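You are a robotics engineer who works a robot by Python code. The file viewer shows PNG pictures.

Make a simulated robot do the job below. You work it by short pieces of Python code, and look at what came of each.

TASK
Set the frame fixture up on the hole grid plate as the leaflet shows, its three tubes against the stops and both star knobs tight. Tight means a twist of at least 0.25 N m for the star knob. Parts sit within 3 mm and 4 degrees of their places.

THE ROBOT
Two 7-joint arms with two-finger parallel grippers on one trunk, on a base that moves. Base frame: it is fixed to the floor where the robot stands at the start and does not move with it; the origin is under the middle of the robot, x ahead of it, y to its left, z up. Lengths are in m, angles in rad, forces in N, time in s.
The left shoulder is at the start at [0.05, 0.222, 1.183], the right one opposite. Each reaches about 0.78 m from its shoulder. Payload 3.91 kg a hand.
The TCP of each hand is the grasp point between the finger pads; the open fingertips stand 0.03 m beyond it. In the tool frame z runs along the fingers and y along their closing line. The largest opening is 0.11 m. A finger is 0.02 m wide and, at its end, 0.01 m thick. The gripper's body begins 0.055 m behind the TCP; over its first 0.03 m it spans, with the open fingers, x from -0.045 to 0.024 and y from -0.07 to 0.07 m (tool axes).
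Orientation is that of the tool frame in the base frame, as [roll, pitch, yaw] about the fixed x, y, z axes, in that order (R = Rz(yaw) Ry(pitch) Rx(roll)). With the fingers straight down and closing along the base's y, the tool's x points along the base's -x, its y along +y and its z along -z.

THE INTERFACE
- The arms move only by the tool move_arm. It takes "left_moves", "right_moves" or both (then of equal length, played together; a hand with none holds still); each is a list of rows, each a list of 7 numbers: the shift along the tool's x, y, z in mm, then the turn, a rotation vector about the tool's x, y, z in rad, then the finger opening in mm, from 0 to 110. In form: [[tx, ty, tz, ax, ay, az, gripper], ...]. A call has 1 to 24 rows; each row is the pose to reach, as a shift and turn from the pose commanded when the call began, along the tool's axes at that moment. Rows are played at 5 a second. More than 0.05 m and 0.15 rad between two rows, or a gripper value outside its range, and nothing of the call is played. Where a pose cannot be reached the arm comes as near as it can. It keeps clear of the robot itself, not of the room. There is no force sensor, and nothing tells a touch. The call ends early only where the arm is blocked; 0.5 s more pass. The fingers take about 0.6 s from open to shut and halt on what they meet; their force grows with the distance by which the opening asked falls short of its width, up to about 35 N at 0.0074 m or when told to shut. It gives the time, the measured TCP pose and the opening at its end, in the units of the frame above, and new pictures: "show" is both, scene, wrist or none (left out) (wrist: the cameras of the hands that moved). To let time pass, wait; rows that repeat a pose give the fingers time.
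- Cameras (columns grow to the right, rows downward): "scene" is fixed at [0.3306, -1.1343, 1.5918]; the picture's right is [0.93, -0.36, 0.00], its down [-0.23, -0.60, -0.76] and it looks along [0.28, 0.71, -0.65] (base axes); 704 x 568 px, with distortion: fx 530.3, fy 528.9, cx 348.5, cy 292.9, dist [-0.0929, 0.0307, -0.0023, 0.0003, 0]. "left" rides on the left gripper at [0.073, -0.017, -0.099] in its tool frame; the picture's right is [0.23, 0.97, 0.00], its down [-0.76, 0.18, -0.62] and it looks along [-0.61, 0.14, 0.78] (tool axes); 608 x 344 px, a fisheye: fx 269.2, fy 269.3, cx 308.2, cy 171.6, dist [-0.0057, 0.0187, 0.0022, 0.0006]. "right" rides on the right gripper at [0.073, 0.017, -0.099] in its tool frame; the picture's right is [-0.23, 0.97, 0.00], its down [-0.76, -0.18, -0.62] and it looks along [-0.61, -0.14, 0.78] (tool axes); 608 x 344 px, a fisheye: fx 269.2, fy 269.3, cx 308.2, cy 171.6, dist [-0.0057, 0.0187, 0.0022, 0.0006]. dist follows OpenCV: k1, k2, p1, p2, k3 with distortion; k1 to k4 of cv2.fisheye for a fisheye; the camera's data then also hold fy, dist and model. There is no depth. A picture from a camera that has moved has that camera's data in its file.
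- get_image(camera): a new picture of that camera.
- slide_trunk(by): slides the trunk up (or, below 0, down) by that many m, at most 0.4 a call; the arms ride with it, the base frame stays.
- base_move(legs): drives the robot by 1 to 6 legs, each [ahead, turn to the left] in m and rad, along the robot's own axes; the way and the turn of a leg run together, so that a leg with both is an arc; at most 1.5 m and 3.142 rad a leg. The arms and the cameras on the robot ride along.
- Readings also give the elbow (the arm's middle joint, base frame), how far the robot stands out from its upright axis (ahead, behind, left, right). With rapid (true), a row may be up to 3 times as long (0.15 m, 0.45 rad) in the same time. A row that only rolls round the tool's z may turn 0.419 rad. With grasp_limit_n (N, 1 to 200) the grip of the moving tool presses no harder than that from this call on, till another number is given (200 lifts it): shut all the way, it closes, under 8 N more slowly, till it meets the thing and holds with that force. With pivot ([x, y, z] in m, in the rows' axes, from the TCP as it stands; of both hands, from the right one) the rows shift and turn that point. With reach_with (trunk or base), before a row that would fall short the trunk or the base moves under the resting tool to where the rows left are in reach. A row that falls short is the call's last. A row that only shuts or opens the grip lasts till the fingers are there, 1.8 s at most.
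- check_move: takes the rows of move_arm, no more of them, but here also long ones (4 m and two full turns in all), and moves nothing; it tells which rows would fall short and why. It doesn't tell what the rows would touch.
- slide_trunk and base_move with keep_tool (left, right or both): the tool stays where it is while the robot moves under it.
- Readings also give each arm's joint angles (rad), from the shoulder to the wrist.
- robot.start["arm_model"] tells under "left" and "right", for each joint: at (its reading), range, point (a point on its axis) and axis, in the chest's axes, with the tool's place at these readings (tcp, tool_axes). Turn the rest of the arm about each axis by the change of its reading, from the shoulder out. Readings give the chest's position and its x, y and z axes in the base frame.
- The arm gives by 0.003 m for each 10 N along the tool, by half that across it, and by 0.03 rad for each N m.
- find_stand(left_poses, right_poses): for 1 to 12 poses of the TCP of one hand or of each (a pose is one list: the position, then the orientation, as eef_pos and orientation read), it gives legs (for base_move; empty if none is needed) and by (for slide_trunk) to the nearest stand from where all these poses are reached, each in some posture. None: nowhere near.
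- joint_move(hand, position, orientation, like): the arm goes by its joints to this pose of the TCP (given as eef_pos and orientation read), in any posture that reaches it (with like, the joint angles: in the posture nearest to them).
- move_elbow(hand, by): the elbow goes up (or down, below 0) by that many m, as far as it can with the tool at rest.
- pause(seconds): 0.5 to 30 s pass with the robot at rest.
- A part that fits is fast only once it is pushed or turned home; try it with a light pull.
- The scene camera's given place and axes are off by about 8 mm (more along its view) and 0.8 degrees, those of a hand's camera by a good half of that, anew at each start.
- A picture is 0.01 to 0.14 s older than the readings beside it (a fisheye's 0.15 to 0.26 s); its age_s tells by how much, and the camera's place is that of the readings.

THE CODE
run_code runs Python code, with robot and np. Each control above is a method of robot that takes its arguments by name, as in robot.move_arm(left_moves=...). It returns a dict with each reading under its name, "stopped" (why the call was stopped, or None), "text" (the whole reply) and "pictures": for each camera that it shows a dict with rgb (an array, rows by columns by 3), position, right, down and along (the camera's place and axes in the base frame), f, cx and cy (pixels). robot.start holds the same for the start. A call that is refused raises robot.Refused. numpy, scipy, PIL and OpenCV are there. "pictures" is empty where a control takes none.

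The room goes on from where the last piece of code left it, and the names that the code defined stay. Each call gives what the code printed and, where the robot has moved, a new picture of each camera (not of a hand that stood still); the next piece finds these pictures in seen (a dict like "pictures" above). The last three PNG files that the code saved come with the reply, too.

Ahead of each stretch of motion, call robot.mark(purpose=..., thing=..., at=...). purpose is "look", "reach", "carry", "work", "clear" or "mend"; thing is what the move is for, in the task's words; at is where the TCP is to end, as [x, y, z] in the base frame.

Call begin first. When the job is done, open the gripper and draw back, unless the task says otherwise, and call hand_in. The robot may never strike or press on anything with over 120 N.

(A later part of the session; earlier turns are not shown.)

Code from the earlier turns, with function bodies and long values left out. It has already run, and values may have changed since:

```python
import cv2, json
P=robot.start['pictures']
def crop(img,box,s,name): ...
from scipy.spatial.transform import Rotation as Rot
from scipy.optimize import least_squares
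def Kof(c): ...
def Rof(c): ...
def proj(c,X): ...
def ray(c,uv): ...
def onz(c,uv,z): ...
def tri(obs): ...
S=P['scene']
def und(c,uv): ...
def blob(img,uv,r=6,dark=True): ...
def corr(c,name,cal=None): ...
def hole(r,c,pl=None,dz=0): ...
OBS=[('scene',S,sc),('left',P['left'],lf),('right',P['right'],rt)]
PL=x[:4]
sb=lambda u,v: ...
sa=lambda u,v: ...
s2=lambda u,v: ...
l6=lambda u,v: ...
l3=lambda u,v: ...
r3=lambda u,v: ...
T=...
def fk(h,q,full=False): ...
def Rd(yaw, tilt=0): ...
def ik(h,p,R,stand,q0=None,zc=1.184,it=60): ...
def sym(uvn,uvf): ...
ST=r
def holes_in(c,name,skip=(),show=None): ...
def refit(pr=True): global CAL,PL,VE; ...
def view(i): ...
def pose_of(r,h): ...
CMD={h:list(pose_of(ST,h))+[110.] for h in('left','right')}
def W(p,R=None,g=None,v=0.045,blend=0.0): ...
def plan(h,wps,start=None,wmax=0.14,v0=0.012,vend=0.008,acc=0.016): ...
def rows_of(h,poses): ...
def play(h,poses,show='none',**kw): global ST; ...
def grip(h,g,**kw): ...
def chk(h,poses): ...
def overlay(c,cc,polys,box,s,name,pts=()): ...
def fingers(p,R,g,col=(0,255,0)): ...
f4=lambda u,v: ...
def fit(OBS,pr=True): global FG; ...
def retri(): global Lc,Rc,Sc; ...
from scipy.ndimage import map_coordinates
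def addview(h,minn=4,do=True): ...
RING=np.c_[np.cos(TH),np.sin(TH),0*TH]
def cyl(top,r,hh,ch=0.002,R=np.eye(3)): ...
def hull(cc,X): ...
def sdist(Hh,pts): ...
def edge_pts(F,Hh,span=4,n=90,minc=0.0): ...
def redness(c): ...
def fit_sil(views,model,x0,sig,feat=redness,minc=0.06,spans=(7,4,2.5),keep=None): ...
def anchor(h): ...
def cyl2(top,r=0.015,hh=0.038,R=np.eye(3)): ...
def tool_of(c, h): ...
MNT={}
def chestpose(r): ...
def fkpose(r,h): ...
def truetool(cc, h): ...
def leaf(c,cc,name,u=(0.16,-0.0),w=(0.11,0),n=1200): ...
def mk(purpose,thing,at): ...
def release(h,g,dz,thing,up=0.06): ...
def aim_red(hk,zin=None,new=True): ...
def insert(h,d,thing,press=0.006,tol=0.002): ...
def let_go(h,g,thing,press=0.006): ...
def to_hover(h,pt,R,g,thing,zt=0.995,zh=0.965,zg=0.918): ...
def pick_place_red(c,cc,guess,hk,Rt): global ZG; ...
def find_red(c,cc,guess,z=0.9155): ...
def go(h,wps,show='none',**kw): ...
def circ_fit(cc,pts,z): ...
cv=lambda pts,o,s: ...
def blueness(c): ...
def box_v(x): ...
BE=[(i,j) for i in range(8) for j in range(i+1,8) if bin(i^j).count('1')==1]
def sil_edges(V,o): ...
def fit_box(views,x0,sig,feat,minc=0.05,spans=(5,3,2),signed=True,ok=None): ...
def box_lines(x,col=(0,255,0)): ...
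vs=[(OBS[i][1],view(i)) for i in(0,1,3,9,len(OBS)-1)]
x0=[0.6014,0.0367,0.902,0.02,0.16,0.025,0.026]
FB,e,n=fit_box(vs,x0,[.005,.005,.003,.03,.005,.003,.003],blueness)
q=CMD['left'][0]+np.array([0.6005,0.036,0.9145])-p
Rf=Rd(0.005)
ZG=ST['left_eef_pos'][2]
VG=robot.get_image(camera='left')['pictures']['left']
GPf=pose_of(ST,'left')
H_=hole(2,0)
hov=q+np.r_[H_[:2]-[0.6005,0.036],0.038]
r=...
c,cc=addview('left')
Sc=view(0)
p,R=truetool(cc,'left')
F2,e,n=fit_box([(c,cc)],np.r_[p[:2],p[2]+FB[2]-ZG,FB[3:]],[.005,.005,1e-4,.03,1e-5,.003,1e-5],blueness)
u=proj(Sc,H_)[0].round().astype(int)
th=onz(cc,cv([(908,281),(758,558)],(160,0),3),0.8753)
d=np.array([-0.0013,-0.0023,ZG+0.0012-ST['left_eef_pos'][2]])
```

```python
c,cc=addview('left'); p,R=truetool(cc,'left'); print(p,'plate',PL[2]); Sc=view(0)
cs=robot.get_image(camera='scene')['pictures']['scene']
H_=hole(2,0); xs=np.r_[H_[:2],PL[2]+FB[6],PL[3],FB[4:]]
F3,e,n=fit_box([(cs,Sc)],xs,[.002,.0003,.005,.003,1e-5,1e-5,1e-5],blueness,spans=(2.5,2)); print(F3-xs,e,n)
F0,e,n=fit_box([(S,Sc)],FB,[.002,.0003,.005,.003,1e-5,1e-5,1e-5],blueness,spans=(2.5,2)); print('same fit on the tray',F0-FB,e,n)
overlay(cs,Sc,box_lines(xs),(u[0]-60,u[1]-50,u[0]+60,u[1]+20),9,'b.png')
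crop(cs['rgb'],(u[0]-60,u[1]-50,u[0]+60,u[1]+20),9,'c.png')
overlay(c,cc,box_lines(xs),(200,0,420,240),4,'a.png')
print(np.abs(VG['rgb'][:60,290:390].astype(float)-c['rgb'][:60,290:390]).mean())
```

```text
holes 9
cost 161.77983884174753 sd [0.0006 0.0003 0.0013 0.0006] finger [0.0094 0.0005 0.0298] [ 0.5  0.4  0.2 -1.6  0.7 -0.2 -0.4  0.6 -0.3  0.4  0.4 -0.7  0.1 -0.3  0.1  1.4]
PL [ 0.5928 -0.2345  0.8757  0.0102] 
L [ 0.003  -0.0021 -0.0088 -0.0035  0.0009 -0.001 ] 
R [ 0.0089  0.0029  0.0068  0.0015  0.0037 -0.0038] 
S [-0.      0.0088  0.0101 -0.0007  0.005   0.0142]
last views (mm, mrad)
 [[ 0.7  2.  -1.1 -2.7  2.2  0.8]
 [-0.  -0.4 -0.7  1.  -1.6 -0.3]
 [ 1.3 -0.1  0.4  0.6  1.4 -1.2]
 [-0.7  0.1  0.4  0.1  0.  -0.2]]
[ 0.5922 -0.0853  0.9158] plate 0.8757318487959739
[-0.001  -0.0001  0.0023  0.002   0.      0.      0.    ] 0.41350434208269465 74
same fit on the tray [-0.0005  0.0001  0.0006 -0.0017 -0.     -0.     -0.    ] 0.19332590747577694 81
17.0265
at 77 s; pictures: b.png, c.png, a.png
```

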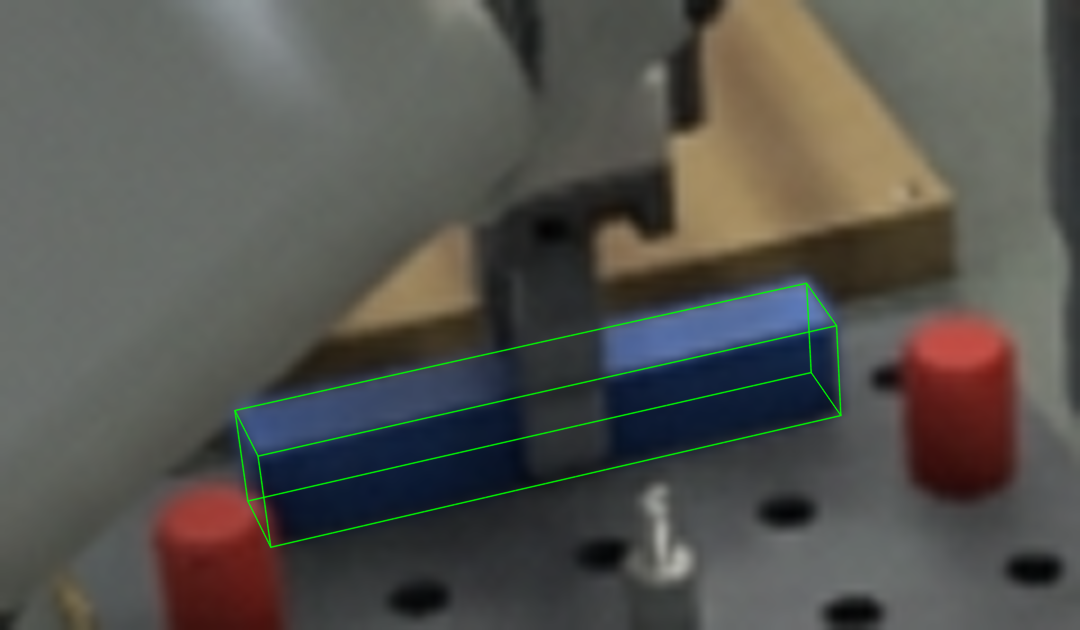

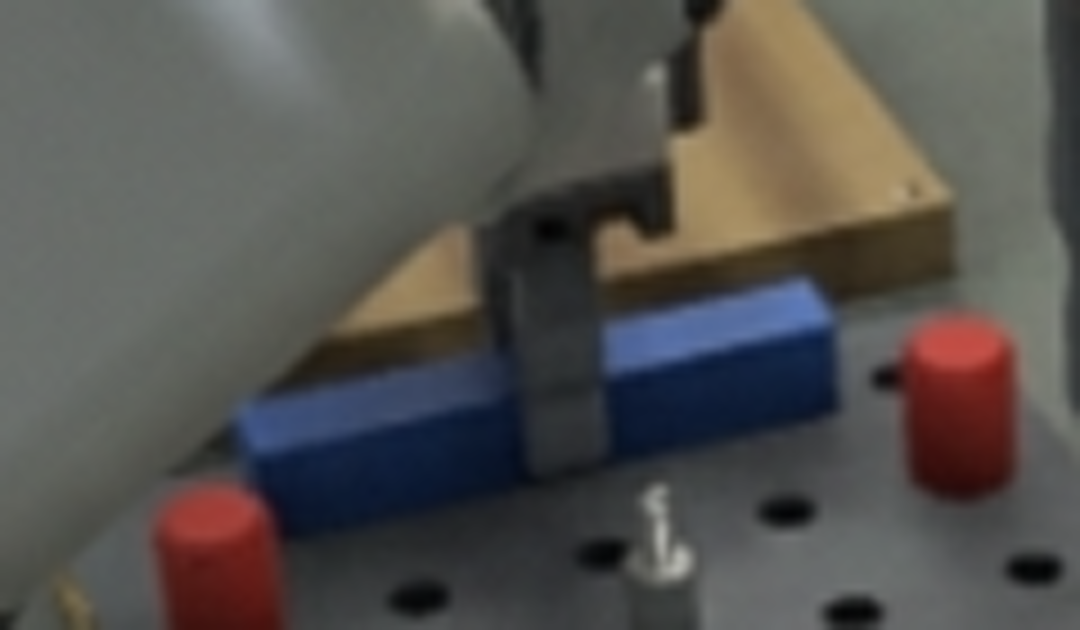

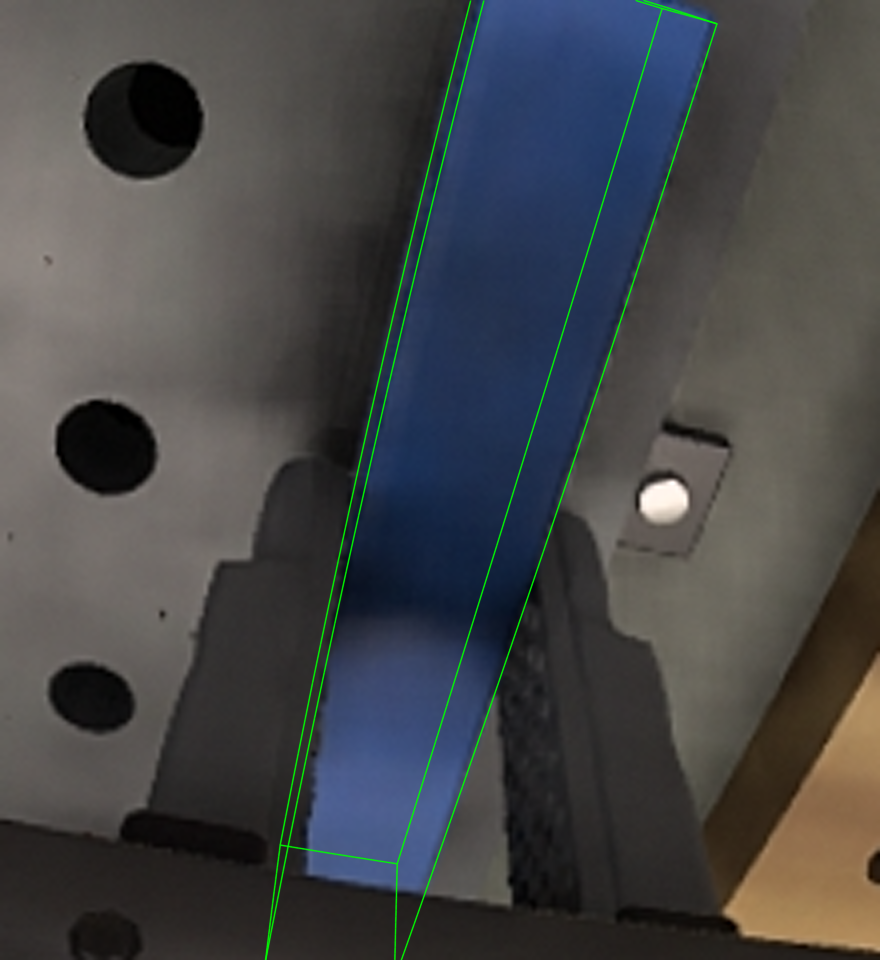

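```python
let_go('left',46,'blue fence',press=0.008)
p=CMD['left'][0].copy(); mk('clear','blue fence',[0.50,0.05,1.06])
r=go('left',[W(p+[0,0,0.07],v=0.03,blend=0.03),W([0.50,0.05,1.06],Rd(0.0),46)],show='both')
c,cc=addview('left'); Sc=view(0); ZB=PL[2]-0.026
def gray(c): return c['rgb'].astype(float).mean(2)/255
for nm,pts in{'tubeA':[sa(80,438),sa(160,405),sa(606,1102),sa(508,1155)],'tubeB':[sa(578,695),sa(622,765),s2(347,205),s2(292,147)],'short':[s2(650,152),s2(692,100),s2(1028,277),s2(995,333)]}.items():
    X=np.array([onz(Sc,q[1],ZB+0.03)[0] for q in pts]); print(nm,X,X.mean(0))
print('plate bottom',onz(Sc,sa(102,196)[1],PL[2]),[onz(Sc,sa(106,250)[1],z) for z in(.849,.851)])
cr=OBS[4][1]; ccr=view(4)
TA=np.array([0.4605,-0.641,ZB+0.03,-1.445,0.26,0.03,0.03]);TB=np.array([0.661,-0.660,ZB+0.03,0.047,0.26,0.03,0.03]);TS=np.array([0.923,-0.726,ZB+0.03,-1.12,0.105,0.03,0.03])
overlay(S,Sc,box_lines(TA)+box_lines(TB)+box_lines(TS),(260,345,620,510),4,'a.png')
overlay(cr,ccr,box_lines(TA)+box_lines(TB)+box_lines(TS),(200,0,400,230),5,'b.png')
```

```text
left 3 rows t 77.7 pos [ 0.5946 -0.0879  0.9147] err mm [ 1.4 -1.5 -0.8] mrad [ 5. -3.  5.] open 0.0457 q [ 1.58  1.06 -1.86  2.02 -1.7   1.32 -2.15]
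left 9 rows t 80.0 pos [0.4989 0.0482 1.0613] err mm [-1.1 -1.8  1.3] mrad [ 2. -3.  6.] open 0.0457 q [ 1.89  1.67 -1.61  2.21 -1.43  1.82 -2.57]
holes 20
cost 166.31306106548948 sd [0.0005 0.0003 0.0013 0.0006] finger [0.0095 0.0005 0.0298] [ 0.5  0.4  0.2 -1.6  0.7 -0.2 -0.4  0.6 -0.3  0.5  0.5 -0.7  0.1 -0.3  0.1  1.4]
PL [ 0.5928 -0.2345  0.8758  0.0101] 
L [ 0.0029 -0.0021 -0.0088 -0.0034  0.0009 -0.0009] 
R [ 0.0089  0.003   0.0068  0.0015  0.0036 -0.0037] 
S [-0.0002  0.0087  0.01   -0.0007  0.0052  0.0143]
last views (mm, mrad)
 [[-0.  -0.3 -0.7  0.9 -1.6 -0.3]
 [ 1.3 -0.1  0.4  0.5  1.3 -1.2]
 [-0.7  0.1  0.4  0.  -0.  -0.2]
 [ 0.  -0.6  0.1  1.2  0.6 -0.2]]
tubeA [[ 0.4319 -0.5158  0.8798]
 [ 0.4572 -0.5122  0.8798]
 [ 0.4906 -0.7685  0.8798]
 [ 0.4636 -0.7726  0.8798]] [ 0.4608 -0.6423  0.8798]
tubeB [[ 0.5306 -0.6544  0.8798]
 [ 0.5326 -0.6797  0.8798]
 [ 0.7911 -0.6673  0.8798]
 [ 0.7888 -0.6418  0.8798]] [ 0.6608 -0.6608  0.8798]
short [[ 0.8858 -0.6852  0.8798]
 [ 0.9109 -0.6731  0.8798]
 [ 0.9567 -0.7678  0.8798]
 [ 0.9335 -0.78    0.8798]] [ 0.9217 -0.7265  0.8798]
plate bottom [[ 0.4666 -0.4174  0.8758]] [array([[ 0.466 , -0.4145,  0.849 ]]), array([[ 0.4657, -0.4165,  0.851 ]])]
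at 80 s; pictures: scene, left, a.png, b.png
```

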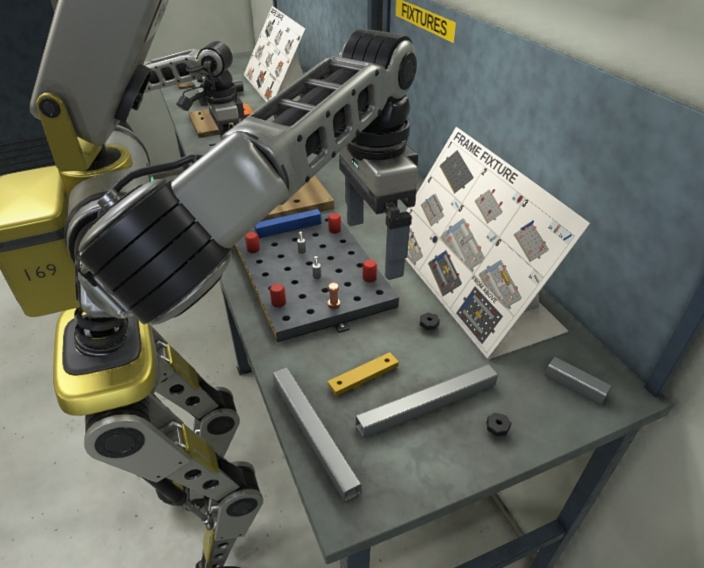

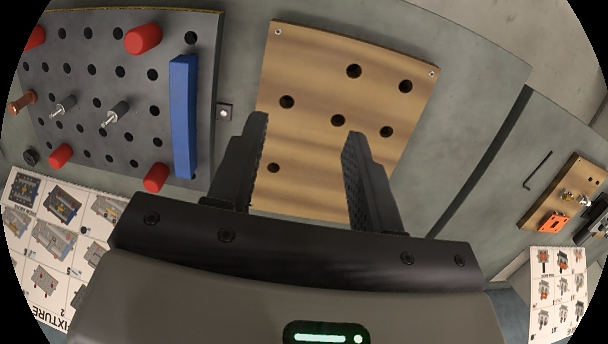

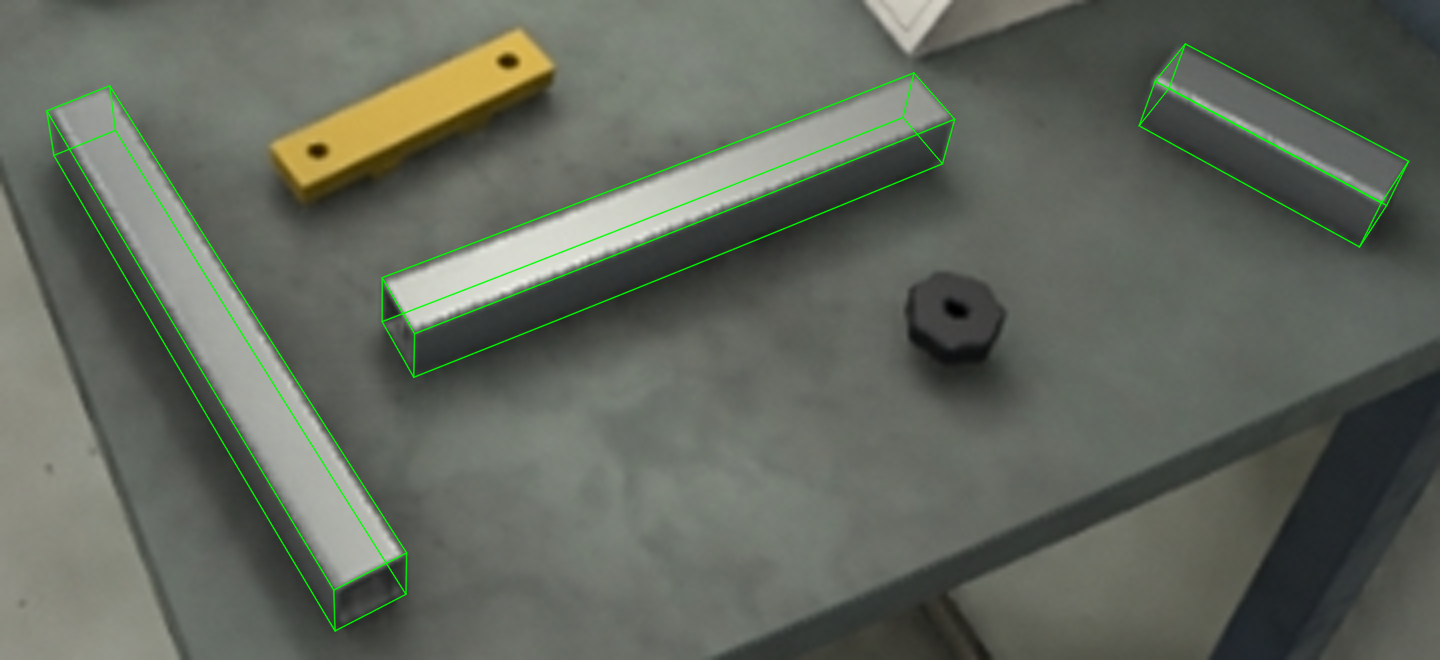

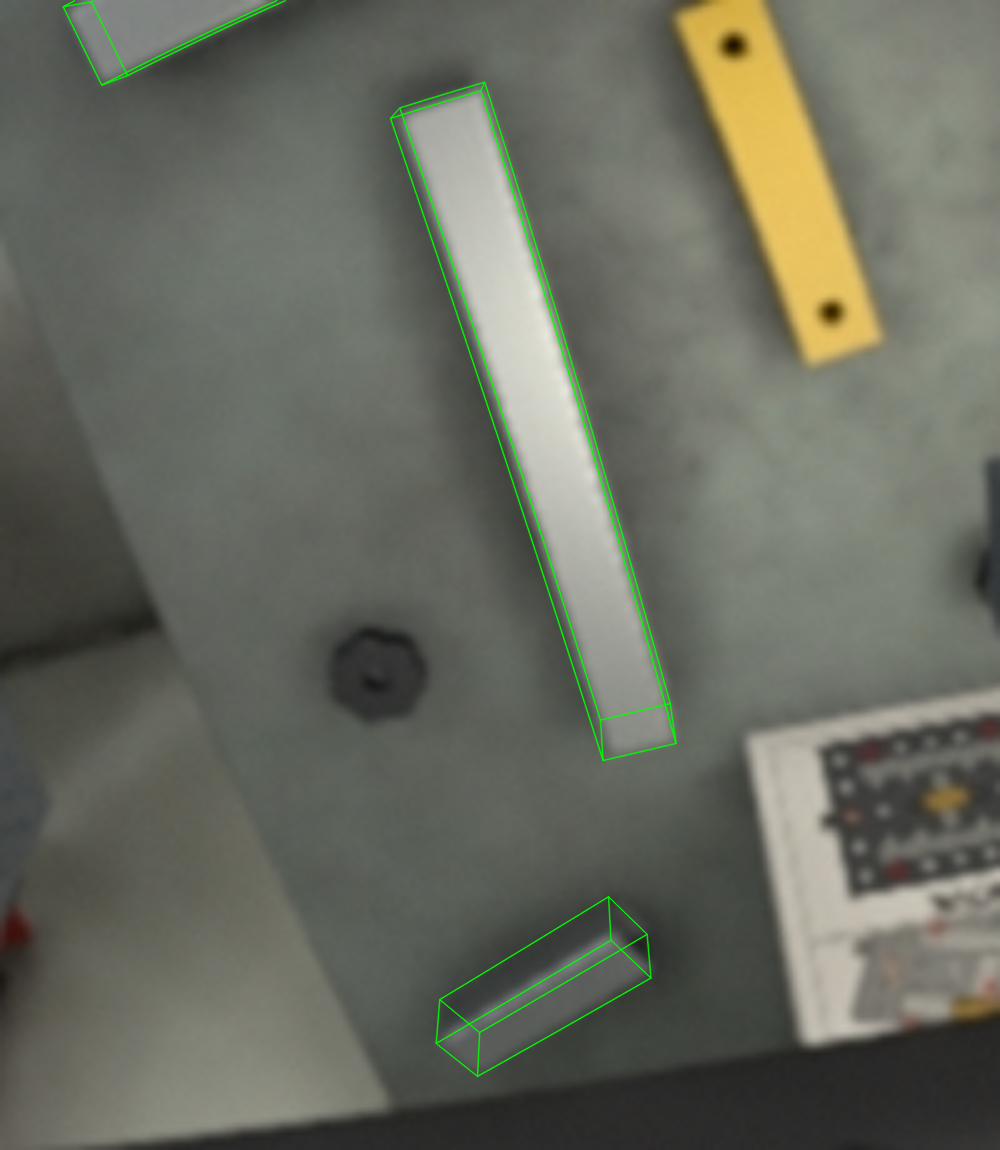

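```python
ZB=0.851
stand=(ST['chest position'][0],ST['chest position'][1],-0.0114); zc=ST['chest position'][2]
def toworld(x): return Rot.from_euler('z',stand[2]).apply(x)+[stand[0],stand[1],zc]
q0=np.array(ST['right_joint angles']); print(q0,ST['chest position'])
for nm,pp,yy in(('B',[0.661,-0.661,0.96],0.047),('A',[0.461,-0.642,0.96],-1.445)):
    for seed in([-.5,1.2,.4,2,-2,1.6,-2],[0,1.1,-.2,2,-2,1.6,-2],[0.5,1.1,-.7,2,-2,1.6,-2],[1,1.1,-1.2,2,-1.8,1.6,-2],[1.7,1.2,-1.9,2,-1.6,1.4,-2]):
        q,e,el=ik('right',pp,Rd(yy),stand,seed,zc,150)
        tr=np.array([toworld(fk('right',q0+t*(q-q0))[0]) for t in np.linspace(0,1,7)])
        print(nm,q.round(2),round(e,4),'elbow',toworld(el).round(2),'path',tr[1:-1].round(2).tolist())
ps=plan('right',[W([0.661,-0.661,0.96],Rd(0.047)),W([0.661,-0.661,0.89]),W([0.661,-0.661,1.0]),W([0.661,-0.23,1.0],Rd(-1.56)),W([0.661,-0.23,0.915])]); chk('right',ps)
ps=plan('right',[W([0.461,-0.642,0.96],Rd(-1.445)),W([0.461,-0.642,0.89]),W([0.461,-0.642,1.0]),W([0.523,-0.23,1.0],Rd(-1.56)),W([0.523,-0.23,0.915])]); chk('right',ps)
```

```text
[-0.276  2.211  0.726  1.805 -0.876  1.737 -2.522] [0.2061, -0.3404, 1.1811]
B [ 0.81  0.82 -0.58  1.68 -2.05  1.96 -2.69] 0.0 elbow [ 0.42 -0.78  1.05] path [[0.55, -0.74, 1.2], [0.55, -0.8, 1.15], [0.55, -0.81, 1.08], [0.58, -0.79, 1.02], [0.62, -0.74, 0.97]]
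B [ 0.81  0.82 -0.58  1.68 -2.05  1.97 -2.69] 0.0 elbow [ 0.42 -0.77  1.05] path [[0.55, -0.74, 1.2], [0.55, -0.8, 1.15], [0.55, -0.81, 1.08], [0.58, -0.79, 1.02], [0.62, -0.74, 0.97]]
B [ 0.91  0.9  -0.75  1.68 -1.95  1.87 -2.64] 0.0 elbow [ 0.41 -0.79  1.07] path [[0.55, -0.74, 1.2], [0.55, -0.79, 1.15], [0.55, -0.81, 1.08], [0.58, -0.79, 1.02], [0.62, -0.73, 0.98]]
B [ 1.18  1.01 -1.14  1.68 -1.76  1.68 -2.58] 0.0 elbow [ 0.41 -0.81  1.12] path [[0.55, -0.74, 1.2], [0.55, -0.79, 1.15], [0.56, -0.8, 1.08], [0.58, -0.77, 1.02], [0.62, -0.72, 0.98]]
B [ 1.71  1.03 -1.86  1.68 -1.52  1.4  -2.56] 0.0 elbow [ 0.42 -0.81  1.2 ] path [[0.55, -0.74, 1.2], [0.55, -0.79, 1.13], [0.56, -0.78, 1.06], [0.6, -0.73, 1.0], [0.63, -0.68, 0.97]]
A [-0.04  1.27  0.01  2.49 -1.79  1.79 -0.81] 0.0009 elbow [ 0.27 -0.85  1.09] path [[0.54, -0.69, 1.18], [0.52, -0.71, 1.13], [0.51, -0.72, 1.07], [0.49, -0.71, 1.03], [0.47, -0.68, 0.99]]
A [-0.03  1.14  0.05  2.49 -1.83  1.92 -0.85] 0.0009 elbow [ 0.27 -0.83  1.06] path [[0.54, -0.69, 1.18], [0.52, -0.72, 1.12], [0.5, -0.72, 1.07], [0.48, -0.71, 1.02], [0.47, -0.68, 0.99]]
A [ 0.3   1.53 -0.43  2.49 -1.7   1.52 -0.77] 0.001 elbow [ 0.27 -0.86  1.17] path [[0.55, -0.69, 1.18], [0.53, -0.72, 1.13], [0.51, -0.72, 1.08], [0.49, -0.71, 1.03], [0.48, -0.68, 0.99]]
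A [ 0.94  1.55 -1.09  2.49 -1.69  1.49 -0.76] 0.001 elbow [ 0.27 -0.86  1.18] path [[0.54, -0.7, 1.19], [0.52, -0.74, 1.14], [0.5, -0.74, 1.08], [0.48, -0.73, 1.03], [0.47, -0.69, 0.99]]
A [ 1.75  1.55 -1.9   2.49 -1.69  1.48 -0.76] 0.0009 elbow [ 0.27 -0.86  1.18] path [[0.53, -0.72, 1.19], [0.5, -0.76, 1.14], [0.48, -0.76, 1.07], [0.47, -0.73, 1.02], [0.47, -0.68, 0.98]]
right hand would fall short: row 15, 16, 17, 18, 19, 20, 21, 22, 23, 24 (row 15: joint 1, 2 at its end (1 is at the shoulder); short by 0.007 m and 0.017 rad; another posture of the arm reaches the last pose; with reach_with the robot looks for a place from which the rows are in reach)
right hand would fall short: row 18, 19, 20, 21, 22, 23, 24 (row 18: joint 1, 2 at its end (1 is at the shoulder); short by 0.032 m and 0.017 rad; another posture of the arm reaches the last pose; with reach_with the robot looks for a place from which the rows are in reach)
at 80 s; pictures: scene
```

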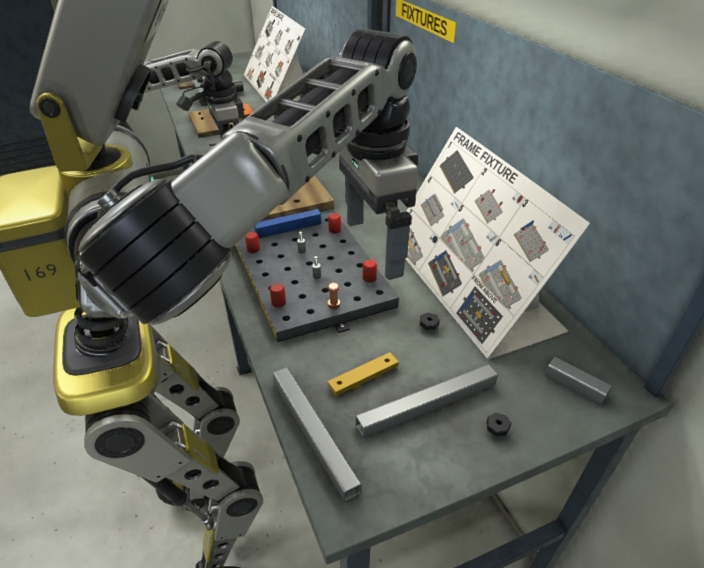

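```python
mk('reach','long tube',[0.661,-0.661,0.89])
eul=lambda R:[float(a) for a in Rot.from_matrix(R).as_euler('xyz')]
ST=robot.joint_move(hand='right',position=[0.661,-0.661,0.98],orientation=eul(Rd(0.047)),like=[1.71,1.03,-1.86,1.68,-1.52,1.4,-2.56])
print(ST['text']); CMD['right']=[np.array([0.661,-0.661,0.98]),Rd(0.047),110.]
c,cc=addview('right')
overlay(c,cc,box_lines(TB),(200,0,420,240),5,'a.png')
```

```text
time: 84.7
left_eef_pos: [0.4991, 0.0482, 1.061]
left_orientation: [3.14, 0.003, -3.134]
left_opening: 0.0457
left_joint angles: [2.105, 1.676, -1.822, 2.211, -1.449, 1.826, -2.566]
left_elbow: [0.2552, 0.1803, 1.1752]
right_eef_pos: [0.6621, -0.6598, 0.9805]
right_orientation: [3.141, 0.002, -3.094]
right_opening: 0.1101
right_joint angles: [1.686, 1.044, -1.773, 1.684, -1.525, 1.459, -2.569]
right_elbow: [0.4165, -0.8147, 1.2011]
trunk travel left (down, up): [-0.426, 0.056]
robot x, y, heading: [0.2037, -0.3416, -0.015]
stands out: [0.507, 0.293, 0.582, 0.535]
chest position: [0.2058, -0.3392, 1.1856]
chest axes: [[0.9999, -0.0114, -0.0001], [0.0114, 0.9999, -0.0002], [0.0001, 0.0002, 1.0]]
holes 2
at 85 s; pictures: scene, right, a.png
```

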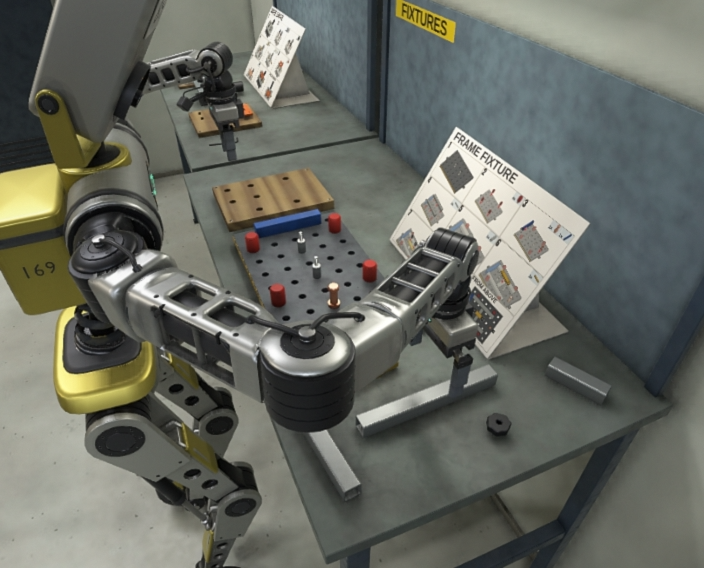

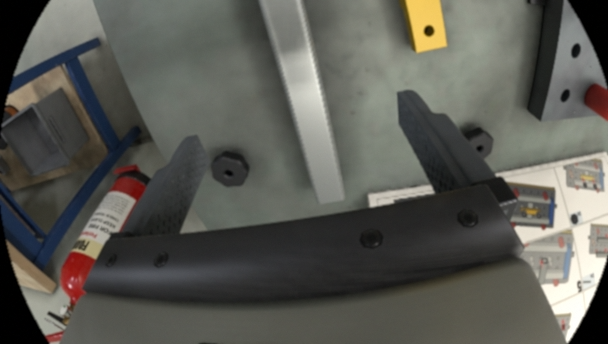

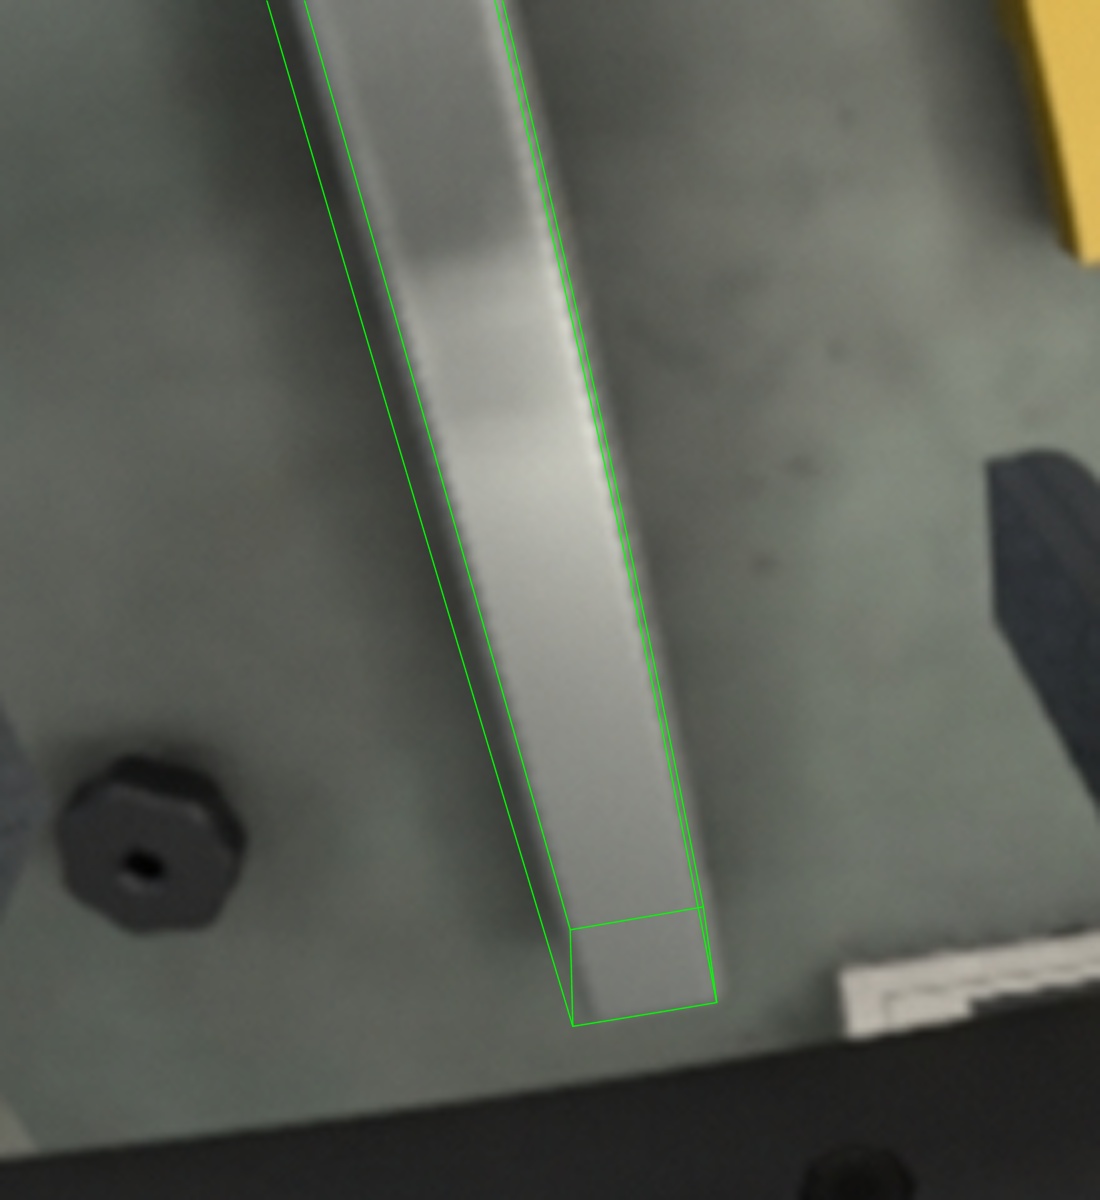

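```python
TP=retri(); o=holes_in(c,'right')
for k,uv in o.items(): print(k,uv-proj(cc,hole(*k))[0],onz(cc,uv,PL[2])[0]-hole(*k))
ub=blob(c['rgb'],(429,31),7); print('bar hole',ub,proj(cc,TP['bar h2']),tri(T['bar h2']+[(cc,ub)]))
u4=cv([(733,45),(831,312)],(200,0),5); print(tri(T['bar h1']+[(ccr,u4[0])]),tri(T['bar h2']+[(ccr,u4[1])]))
print('age',c['age_s'],truetool(cc,'right')[0])
print('tube end',tri([(Sc,(s2(347,205)[1]+s2(292,147)[1])/2),(ccr,cv([(640,750)],(200,0),5)[0]),(cc,cv([(660,1008)],(200,0),5)[0])]))
print('near end',tri([(Sc,(sa(578,695)[1]+sa(622,765)[1])/2),(ccr,cv([(440,105)],(200,0),5)[0])]))
for c_,pr in((P['right'],pose_of(robot.start,'right')),(c,pose_of(ST,'right'))):
    p,R=pr; print(R.T@(c_['position']-p),Rot.from_matrix(MNT['right'][1].T@R.T@Rof(c_)).as_rotvec())
```

```text
(3, 6) [0.5322 2.3419] [0.0024 0.0017 0.    ]
(4, 6) [0.2615 1.9071] [0.0023 0.0014 0.    ]
bar hole [428.5267  30.4591] [[427.3261  28.0744]] (array([ 0.6336, -0.5518,  0.8659]), [array([ 0.2, -0. ]), array([-0. ,  0.2]), array([0.3, 0.2]), array([-0.9, -1.8])])
(array([ 0.5343, -0.568 ,  0.8651]), [array([-0.1,  0.4]), array([-0.1,  0.1]), array([ 0.4, -0. ])]) (array([ 0.6331, -0.5521,  0.8657]), [array([-0. ,  0.2]), array([-0.2,  0. ]), array([0.1, 0. ]), array([0.1, 0. ])])
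age 0.223 [ 0.6619 -0.6598  0.9795]
tube end (array([ 0.7924, -0.6522,  0.8767]), [array([ 0.1, -0.2]), array([ 0.7, -0.1]), array([-1.5, -0.1])])
near end (array([ 0.5324, -0.665 ,  0.8766]), [array([-0.1,  0. ]), array([-0. ,  0.1])])
[ 0.0745  0.0155 -0.0979] [-0. -0.  0.]
[ 0.0746  0.0151 -0.097 ] [ 0.002   0.0031 -0.0006]
at 85 s; pictures: none, as the robot has not moved
```

```python
for z in(0.8767,):
    Lp=onz(cc,cv([(290,0),(410,350),(500,680),(595,1015)],(200,0),5),z); Rp=onz(cc,cv([(505,0),(590,370),(660,680),(725,995)],(200,0),5),z)
    print(Lp,Rp); a=np.polyfit(Lp[:,0],Lp[:,1],1); b=np.polyfit(Rp[:,0],Rp[:,1],1); print(a,b,np.polyval(a,0.664),np.polyval(b,0.664))
    for nm,pts in{'tubeA':[sa(80,438),sa(160,405),sa(606,1102),sa(508,1155)],'short':[s2(650,152),s2(692,100),s2(1028,277),s2(995,333)]}.items():
        X=np.array([onz(Sc,q[1],z)[0] for q in pts]); print(nm,X.mean(0))
    t=onz(Sc,[sa(508,1155)[1],sa(606,1102)[1]],z)
    for k,uv in enumerate([sa(510,1207)[1],sa(604,1160)[1]]):
        v=ray(Sc,uv)[0]; print('end bottom',Sc['position']+v*(t[k,1]-Sc['position'][1])/v[1],t[k])
p,R=truetool(cc,'right'); yc=(np.polyval(a,0.664)+np.polyval(b,0.664))/2
q=CMD['right'][0]+np.array([0.664,yc,0.889])-p; print(q)
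go('right',[W(q+[0,0,0.04],g=52,v=0.025),W(q,g=50,v=0.015)])
grip('right',0); ZG=ST['right_eef_pos'][2]; GPt=pose_of(ST,'right')
VG=robot.get_image(camera='right')['pictures']['right']
crop(VG['rgb'],(200,0,420,240),5,'a.png')
```

```text
[[ 0.5944 -0.6756  0.8767]
 [ 0.6501 -0.6702  0.8767]
 [ 0.71   -0.668   0.8767]
 [ 0.7924 -0.6642  0.8767]] [[ 0.6008 -0.6465  0.8767]
 [ 0.6582 -0.6442  0.8767]
 [ 0.7147 -0.6411  0.8767]
 [ 0.7916 -0.6369  0.8767]]
[ 0.0549 -0.7072] [ 0.0511 -0.6775] -0.6707361676239575 -0.643588730290031
tubeA [ 0.4614 -0.6401  0.8767]
short [ 0.9243 -0.7247  0.8767]
end bottom [ 0.4644 -0.771   0.8511] [ 0.4642 -0.771   0.8767]
end bottom [ 0.491  -0.7669  0.8488] [ 0.4913 -0.7669  0.8767]
[ 0.6631 -0.6584  0.8895]
right 6 rows t 86.4 pos [ 0.6641 -0.6592  0.9088] err mm [ 1.  -0.8 19.3] mrad [-42. -12.  -2.] open 0.051 q [ 1.53  0.98 -1.82  1.63 -1.65  1.32 -2.54]
right 1 rows t 87.3 pos [ 0.6671 -0.656   0.9105] err mm [ 4.   2.4 21. ] mrad [ -7. -13.   3.] open 0.0 q [ 1.53  0.99 -1.8   1.62 -1.62  1.3  -2.56]
at 87 s; pictures: scene, right, a.png
```

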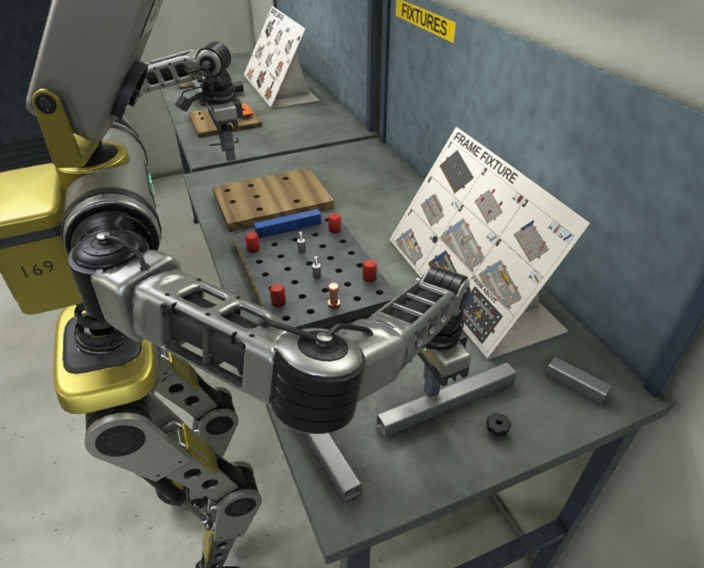

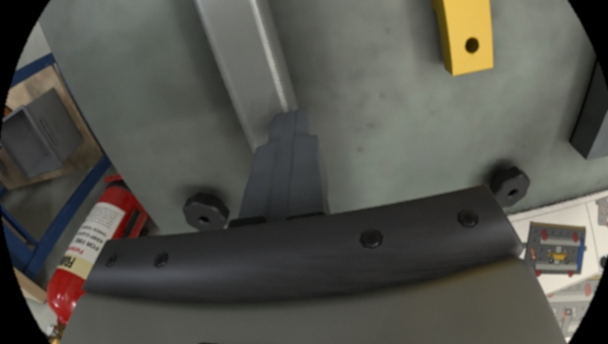

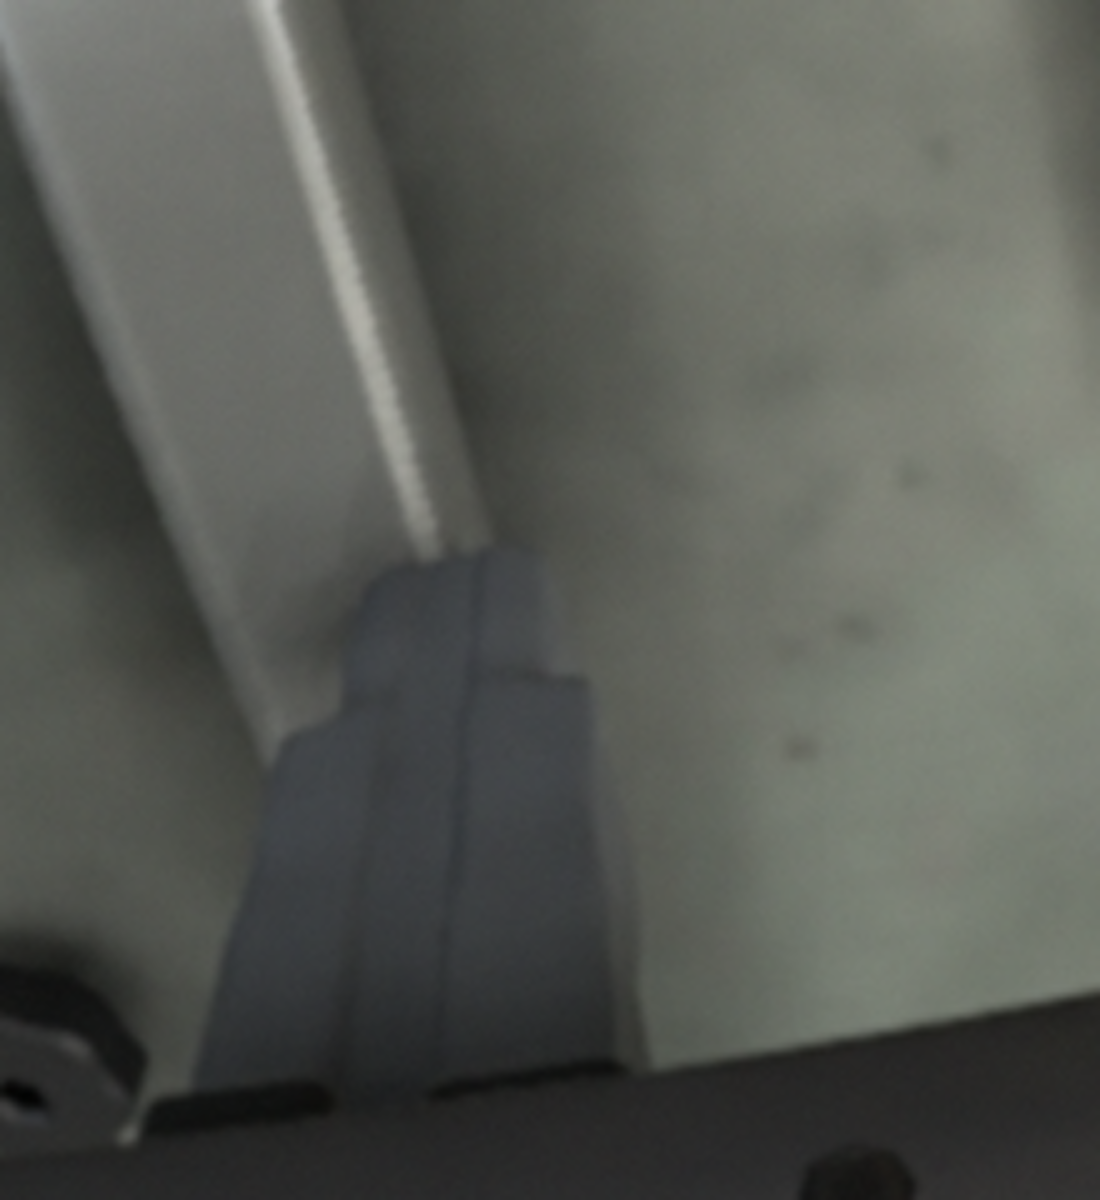

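```python
p=CMD['right'][0].copy(); mk('mend','long tube',[p[0],p[1],0.96])
r=go('right',[W(p+[0,0,0.035],v=0.02),W([p[0]+0.02,p[1]-0.01,0.96],g=56,v=0.02)],show='both')
c,cc=addview('right'); cs=r['pictures']['scene']; print(ST['text'])
crop(cs['rgb'],(340,330,560,460),6,'a.png')
crop(c['rgb'],(160,0,420,240),5,'b.png')
```

```text
right 6 rows t 88.9 pos [ 0.6837 -0.6709  0.9608] err mm [ 0.6 -2.5  0.8] mrad [4. 4. 3.] open 0.0556 q [ 1.61  0.99 -1.76  1.55 -1.54  1.42 -2.64]
holes 1
time: 88.9
left_eef_pos: [0.4979, 0.0466, 1.0601]
left_orientation: [3.138, 0.001, -3.136]
left_opening: 0.0457
left_joint angles: [2.096, 1.679, -1.833, 2.215, -1.459, 1.812, -2.567]
left_elbow: [0.254, 0.1811, 1.1807]
right_eef_pos: [0.6837, -0.6709, 0.9608]
right_orientation: [3.137, -0.004, -3.092]
right_opening: 0.0556
right_joint angles: [1.611, 0.986, -1.756, 1.553, -1.541, 1.421, -2.641]
right_elbow: [0.4328, -0.8009, 1.1913]
right joints allow a turn about the tool's z of: [5.585, -0.349]
trunk travel left (down, up): [-0.428, 0.054]
robot x, y, heading: [0.2037, -0.3416, -0.015]
stands out: [0.529, 0.293, 0.582, 0.524]
chest position: [0.2046, -0.3397, 1.1904]
chest axes: [[0.9999, -0.0114, 0.0], [0.0114, 0.9999, 0.0], [0.0, 0.0, 1.0]]
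at 89 s; pictures: scene, right, a.png, b.png
```

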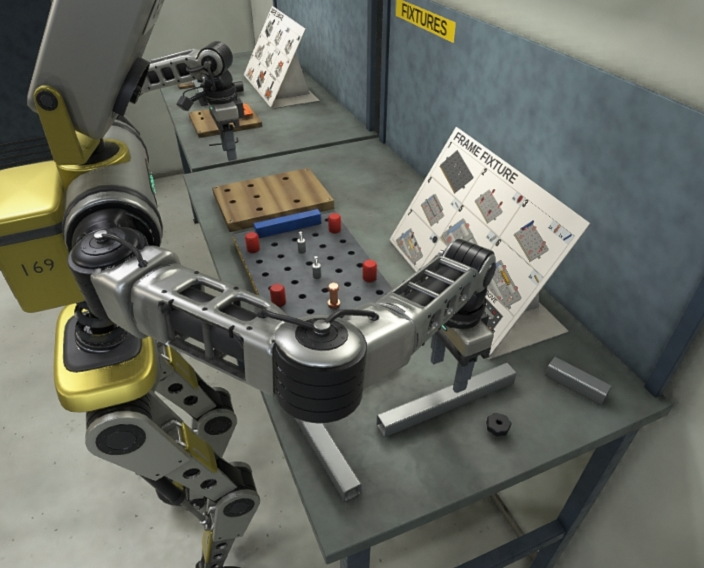

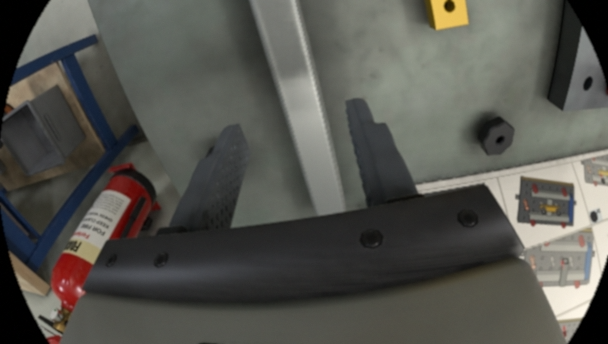

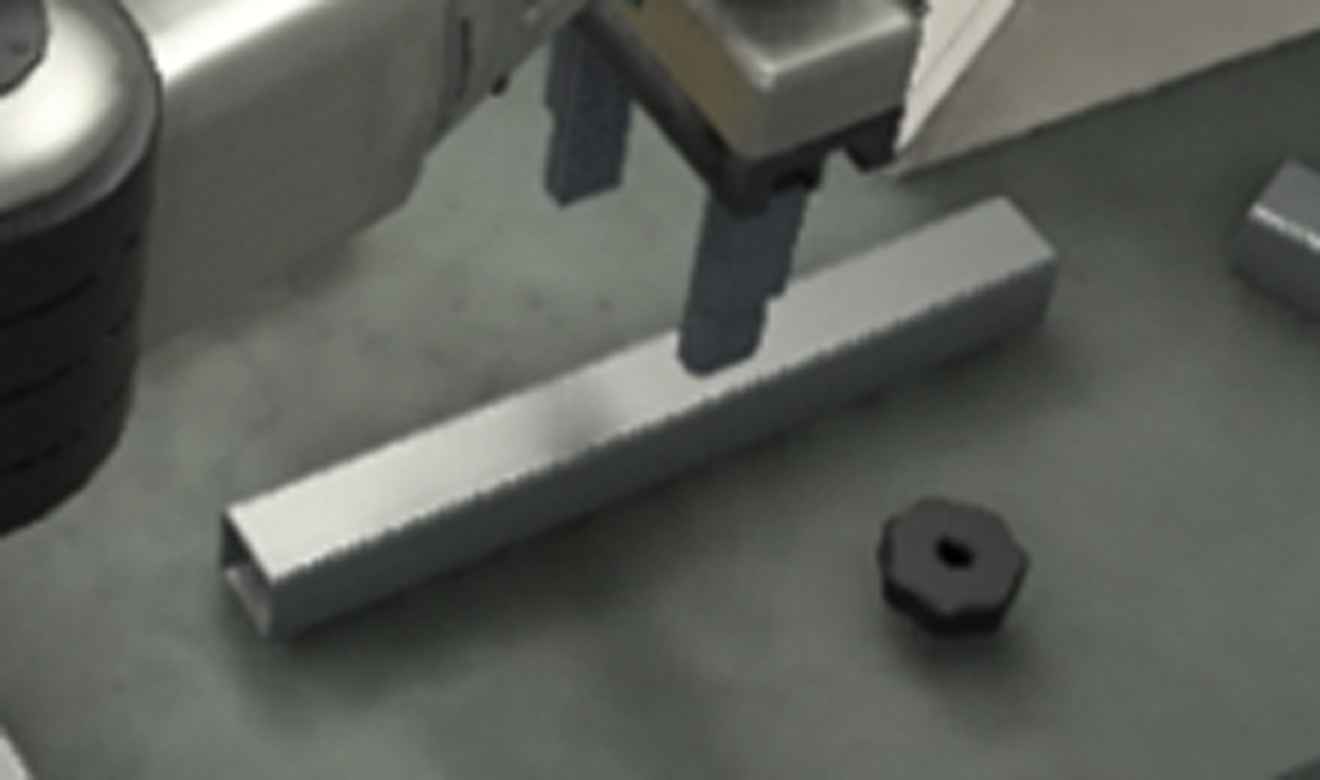

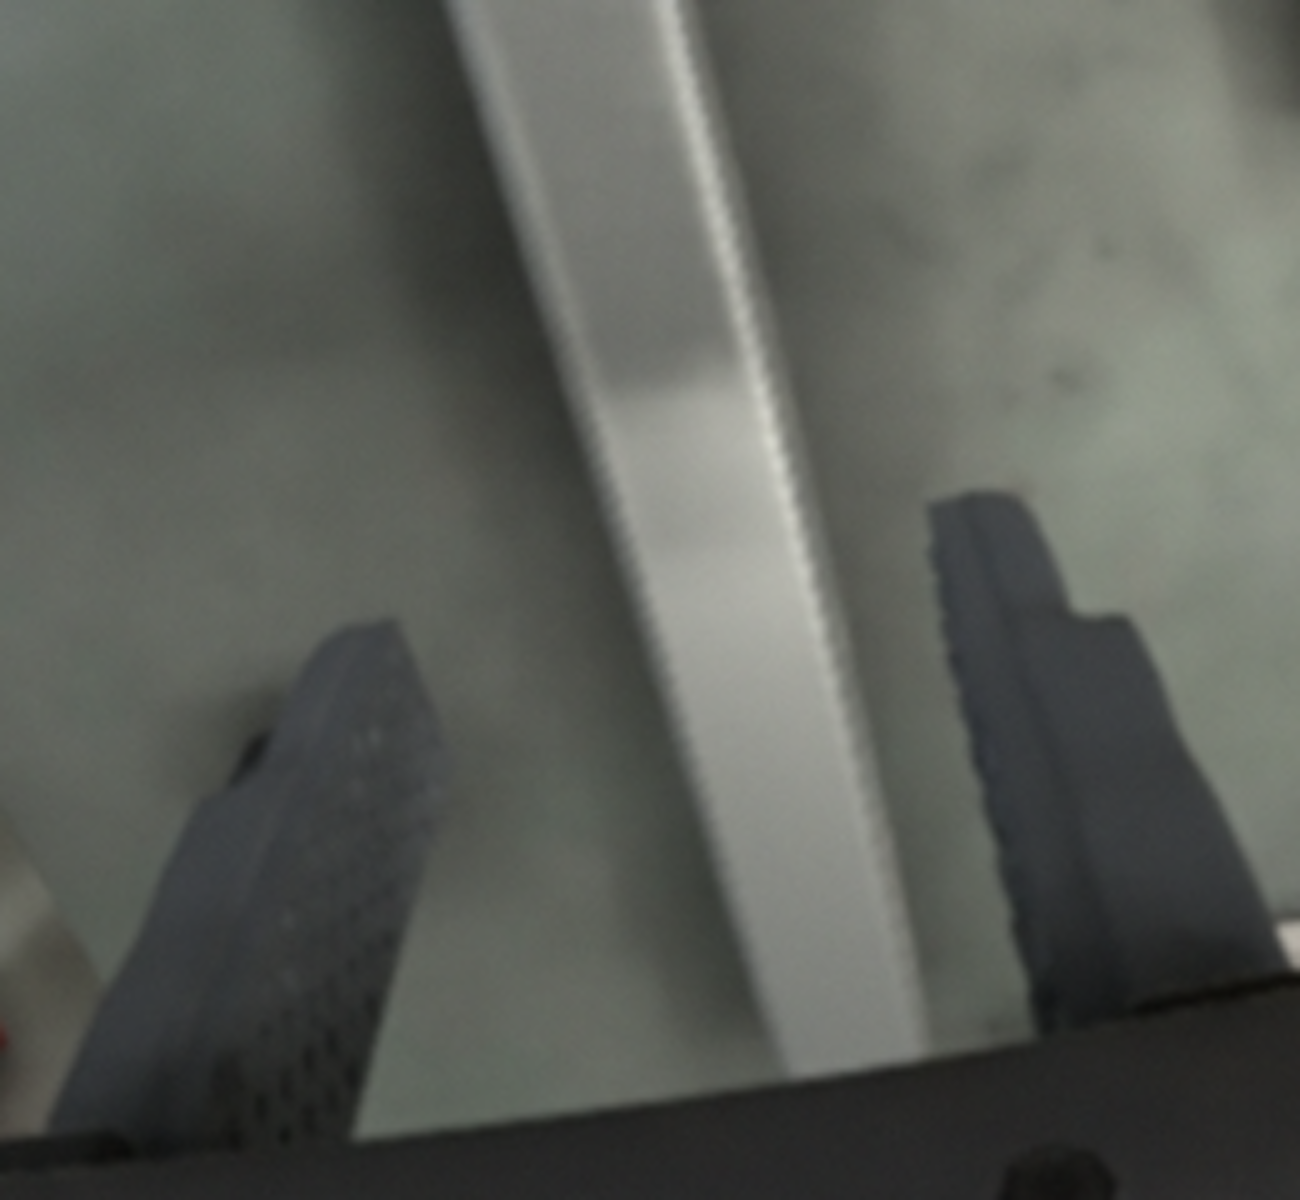

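```python
z=0.8767
X=onz(Sc,cv([(225,510),(272,582),(1057,258),(1003,197)],(340,330),6),z); print(X,X.mean(0))
dv=(X[2]+X[3]-X[0]-X[1])/2; print('yaw',np.arctan2(dv[1],dv[0]),np.linalg.norm(dv))
Lp=onz(cc,cv([(445,0),(570,380),(680,730),(790,1075)],(160,0),5),z); Rp=onz(cc,cv([(685,0),(780,390),(860,720),(930,1050)],(160,0),5),z)
a=np.polyfit(Lp[:,0],Lp[:,1],1); b=np.polyfit(Rp[:,0],Rp[:,1],1); print(a,b,np.polyval(a,0.7),np.polyval(b,0.7))
p,R=truetool(cc,'right'); print(p)
o=holes_in(c,'right')
for k,uv in o.items(): print(k,onz(cc,uv,PL[2])[0]-hole(*k))
print('bar hole',onz(cc,blob(c['rgb'],(449,7),6),0.8657))
```

```text
[[ 0.5638 -0.6637  0.8767]
 [ 0.5656 -0.6899  0.8767]
 [ 0.8244 -0.6756  0.8767]
 [ 0.8236 -0.6492  0.8767]] [ 0.6944 -0.6696  0.8767]
yaw 0.05559624008329268 0.2597208568275815
[ 0.0652 -0.7249] [ 0.0604 -0.6933] -0.679278485906327 -0.6510060224458204
[ 0.6832 -0.667   0.9613]
(4, 6) [0.0006 0.0044 0.    ]
bar hole [[ 0.6334 -0.5485  0.8657]]
at 89 s; pictures: none, as the robot has not moved
```

```python
q=CMD['right'][0]+np.array([0.0107,0.0015,0.888-0.961]); mk('reach','long tube',[0.694,-0.67,0.888])
def changed(a,b,box): 
    x0,y0,x1,y1=box; A=cv2.GaussianBlur(a[y0:y1,x0:x1].astype(np.float32),(0,0),1).mean(2); B=cv2.GaussianBlur(b[y0:y1,x0:x1].astype(np.float32),(0,0),1).mean(2)
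    A-=A.mean();B-=B.mean(); return (A*B).sum()/np.sqrt((A*A).sum()*(B*B).sum())
r=play('right',plan('right',[W(q+[0,0,0.027],Rd(0.053),56,v=0.02)]),'scene')
k=changed(cs['rgb'],r['pictures']['scene']['rgb'],(368,405,400,442)); print(k); assert k>0.93
go('right',[W(q,v=0.012)]); assert abs(ST['right_eef_pos'][2]-q[2])<0.004
grip('right',0); ZG=ST['right_eef_pos'][2]; GPt=pose_of(ST,'right')
VG=robot.get_image(camera='right')['pictures']['right']; cs2=robot.get_image(camera='scene')['pictures']['scene']
crop(VG['rgb'],(160,0,420,240),5,'b.png')
crop(cs2['rgb'],(340,330,560,460),6,'a.png')
```

```text
right 3 rows t 89.8 pos [ 0.6936 -0.6687  0.9126] err mm [-0.2 -1.8 -1.4] mrad [ 4.  4. -3.] open 0.0556 q [ 1.51  0.93 -1.77  1.46 -1.57  1.32 -2.67]
0.99977595
right 3 rows t 90.8 pos [ 0.6928 -0.6681  0.8868] err mm [-1.  -1.2 -0.2] mrad [ 2.  4. -3.] open 0.0556 q [ 1.46  0.91 -1.78  1.43 -1.59  1.26 -2.67]
right 1 rows t 91.6 pos [ 0.6929 -0.6681  0.8869] err mm [-0.9 -1.2 -0.1] mrad [ 2.  4. -3.] open 0.0295 q [ 1.46  0.91 -1.78  1.43 -1.6   1.26 -2.67]
at 92 s; pictures: scene, right, b.png, a.png
```

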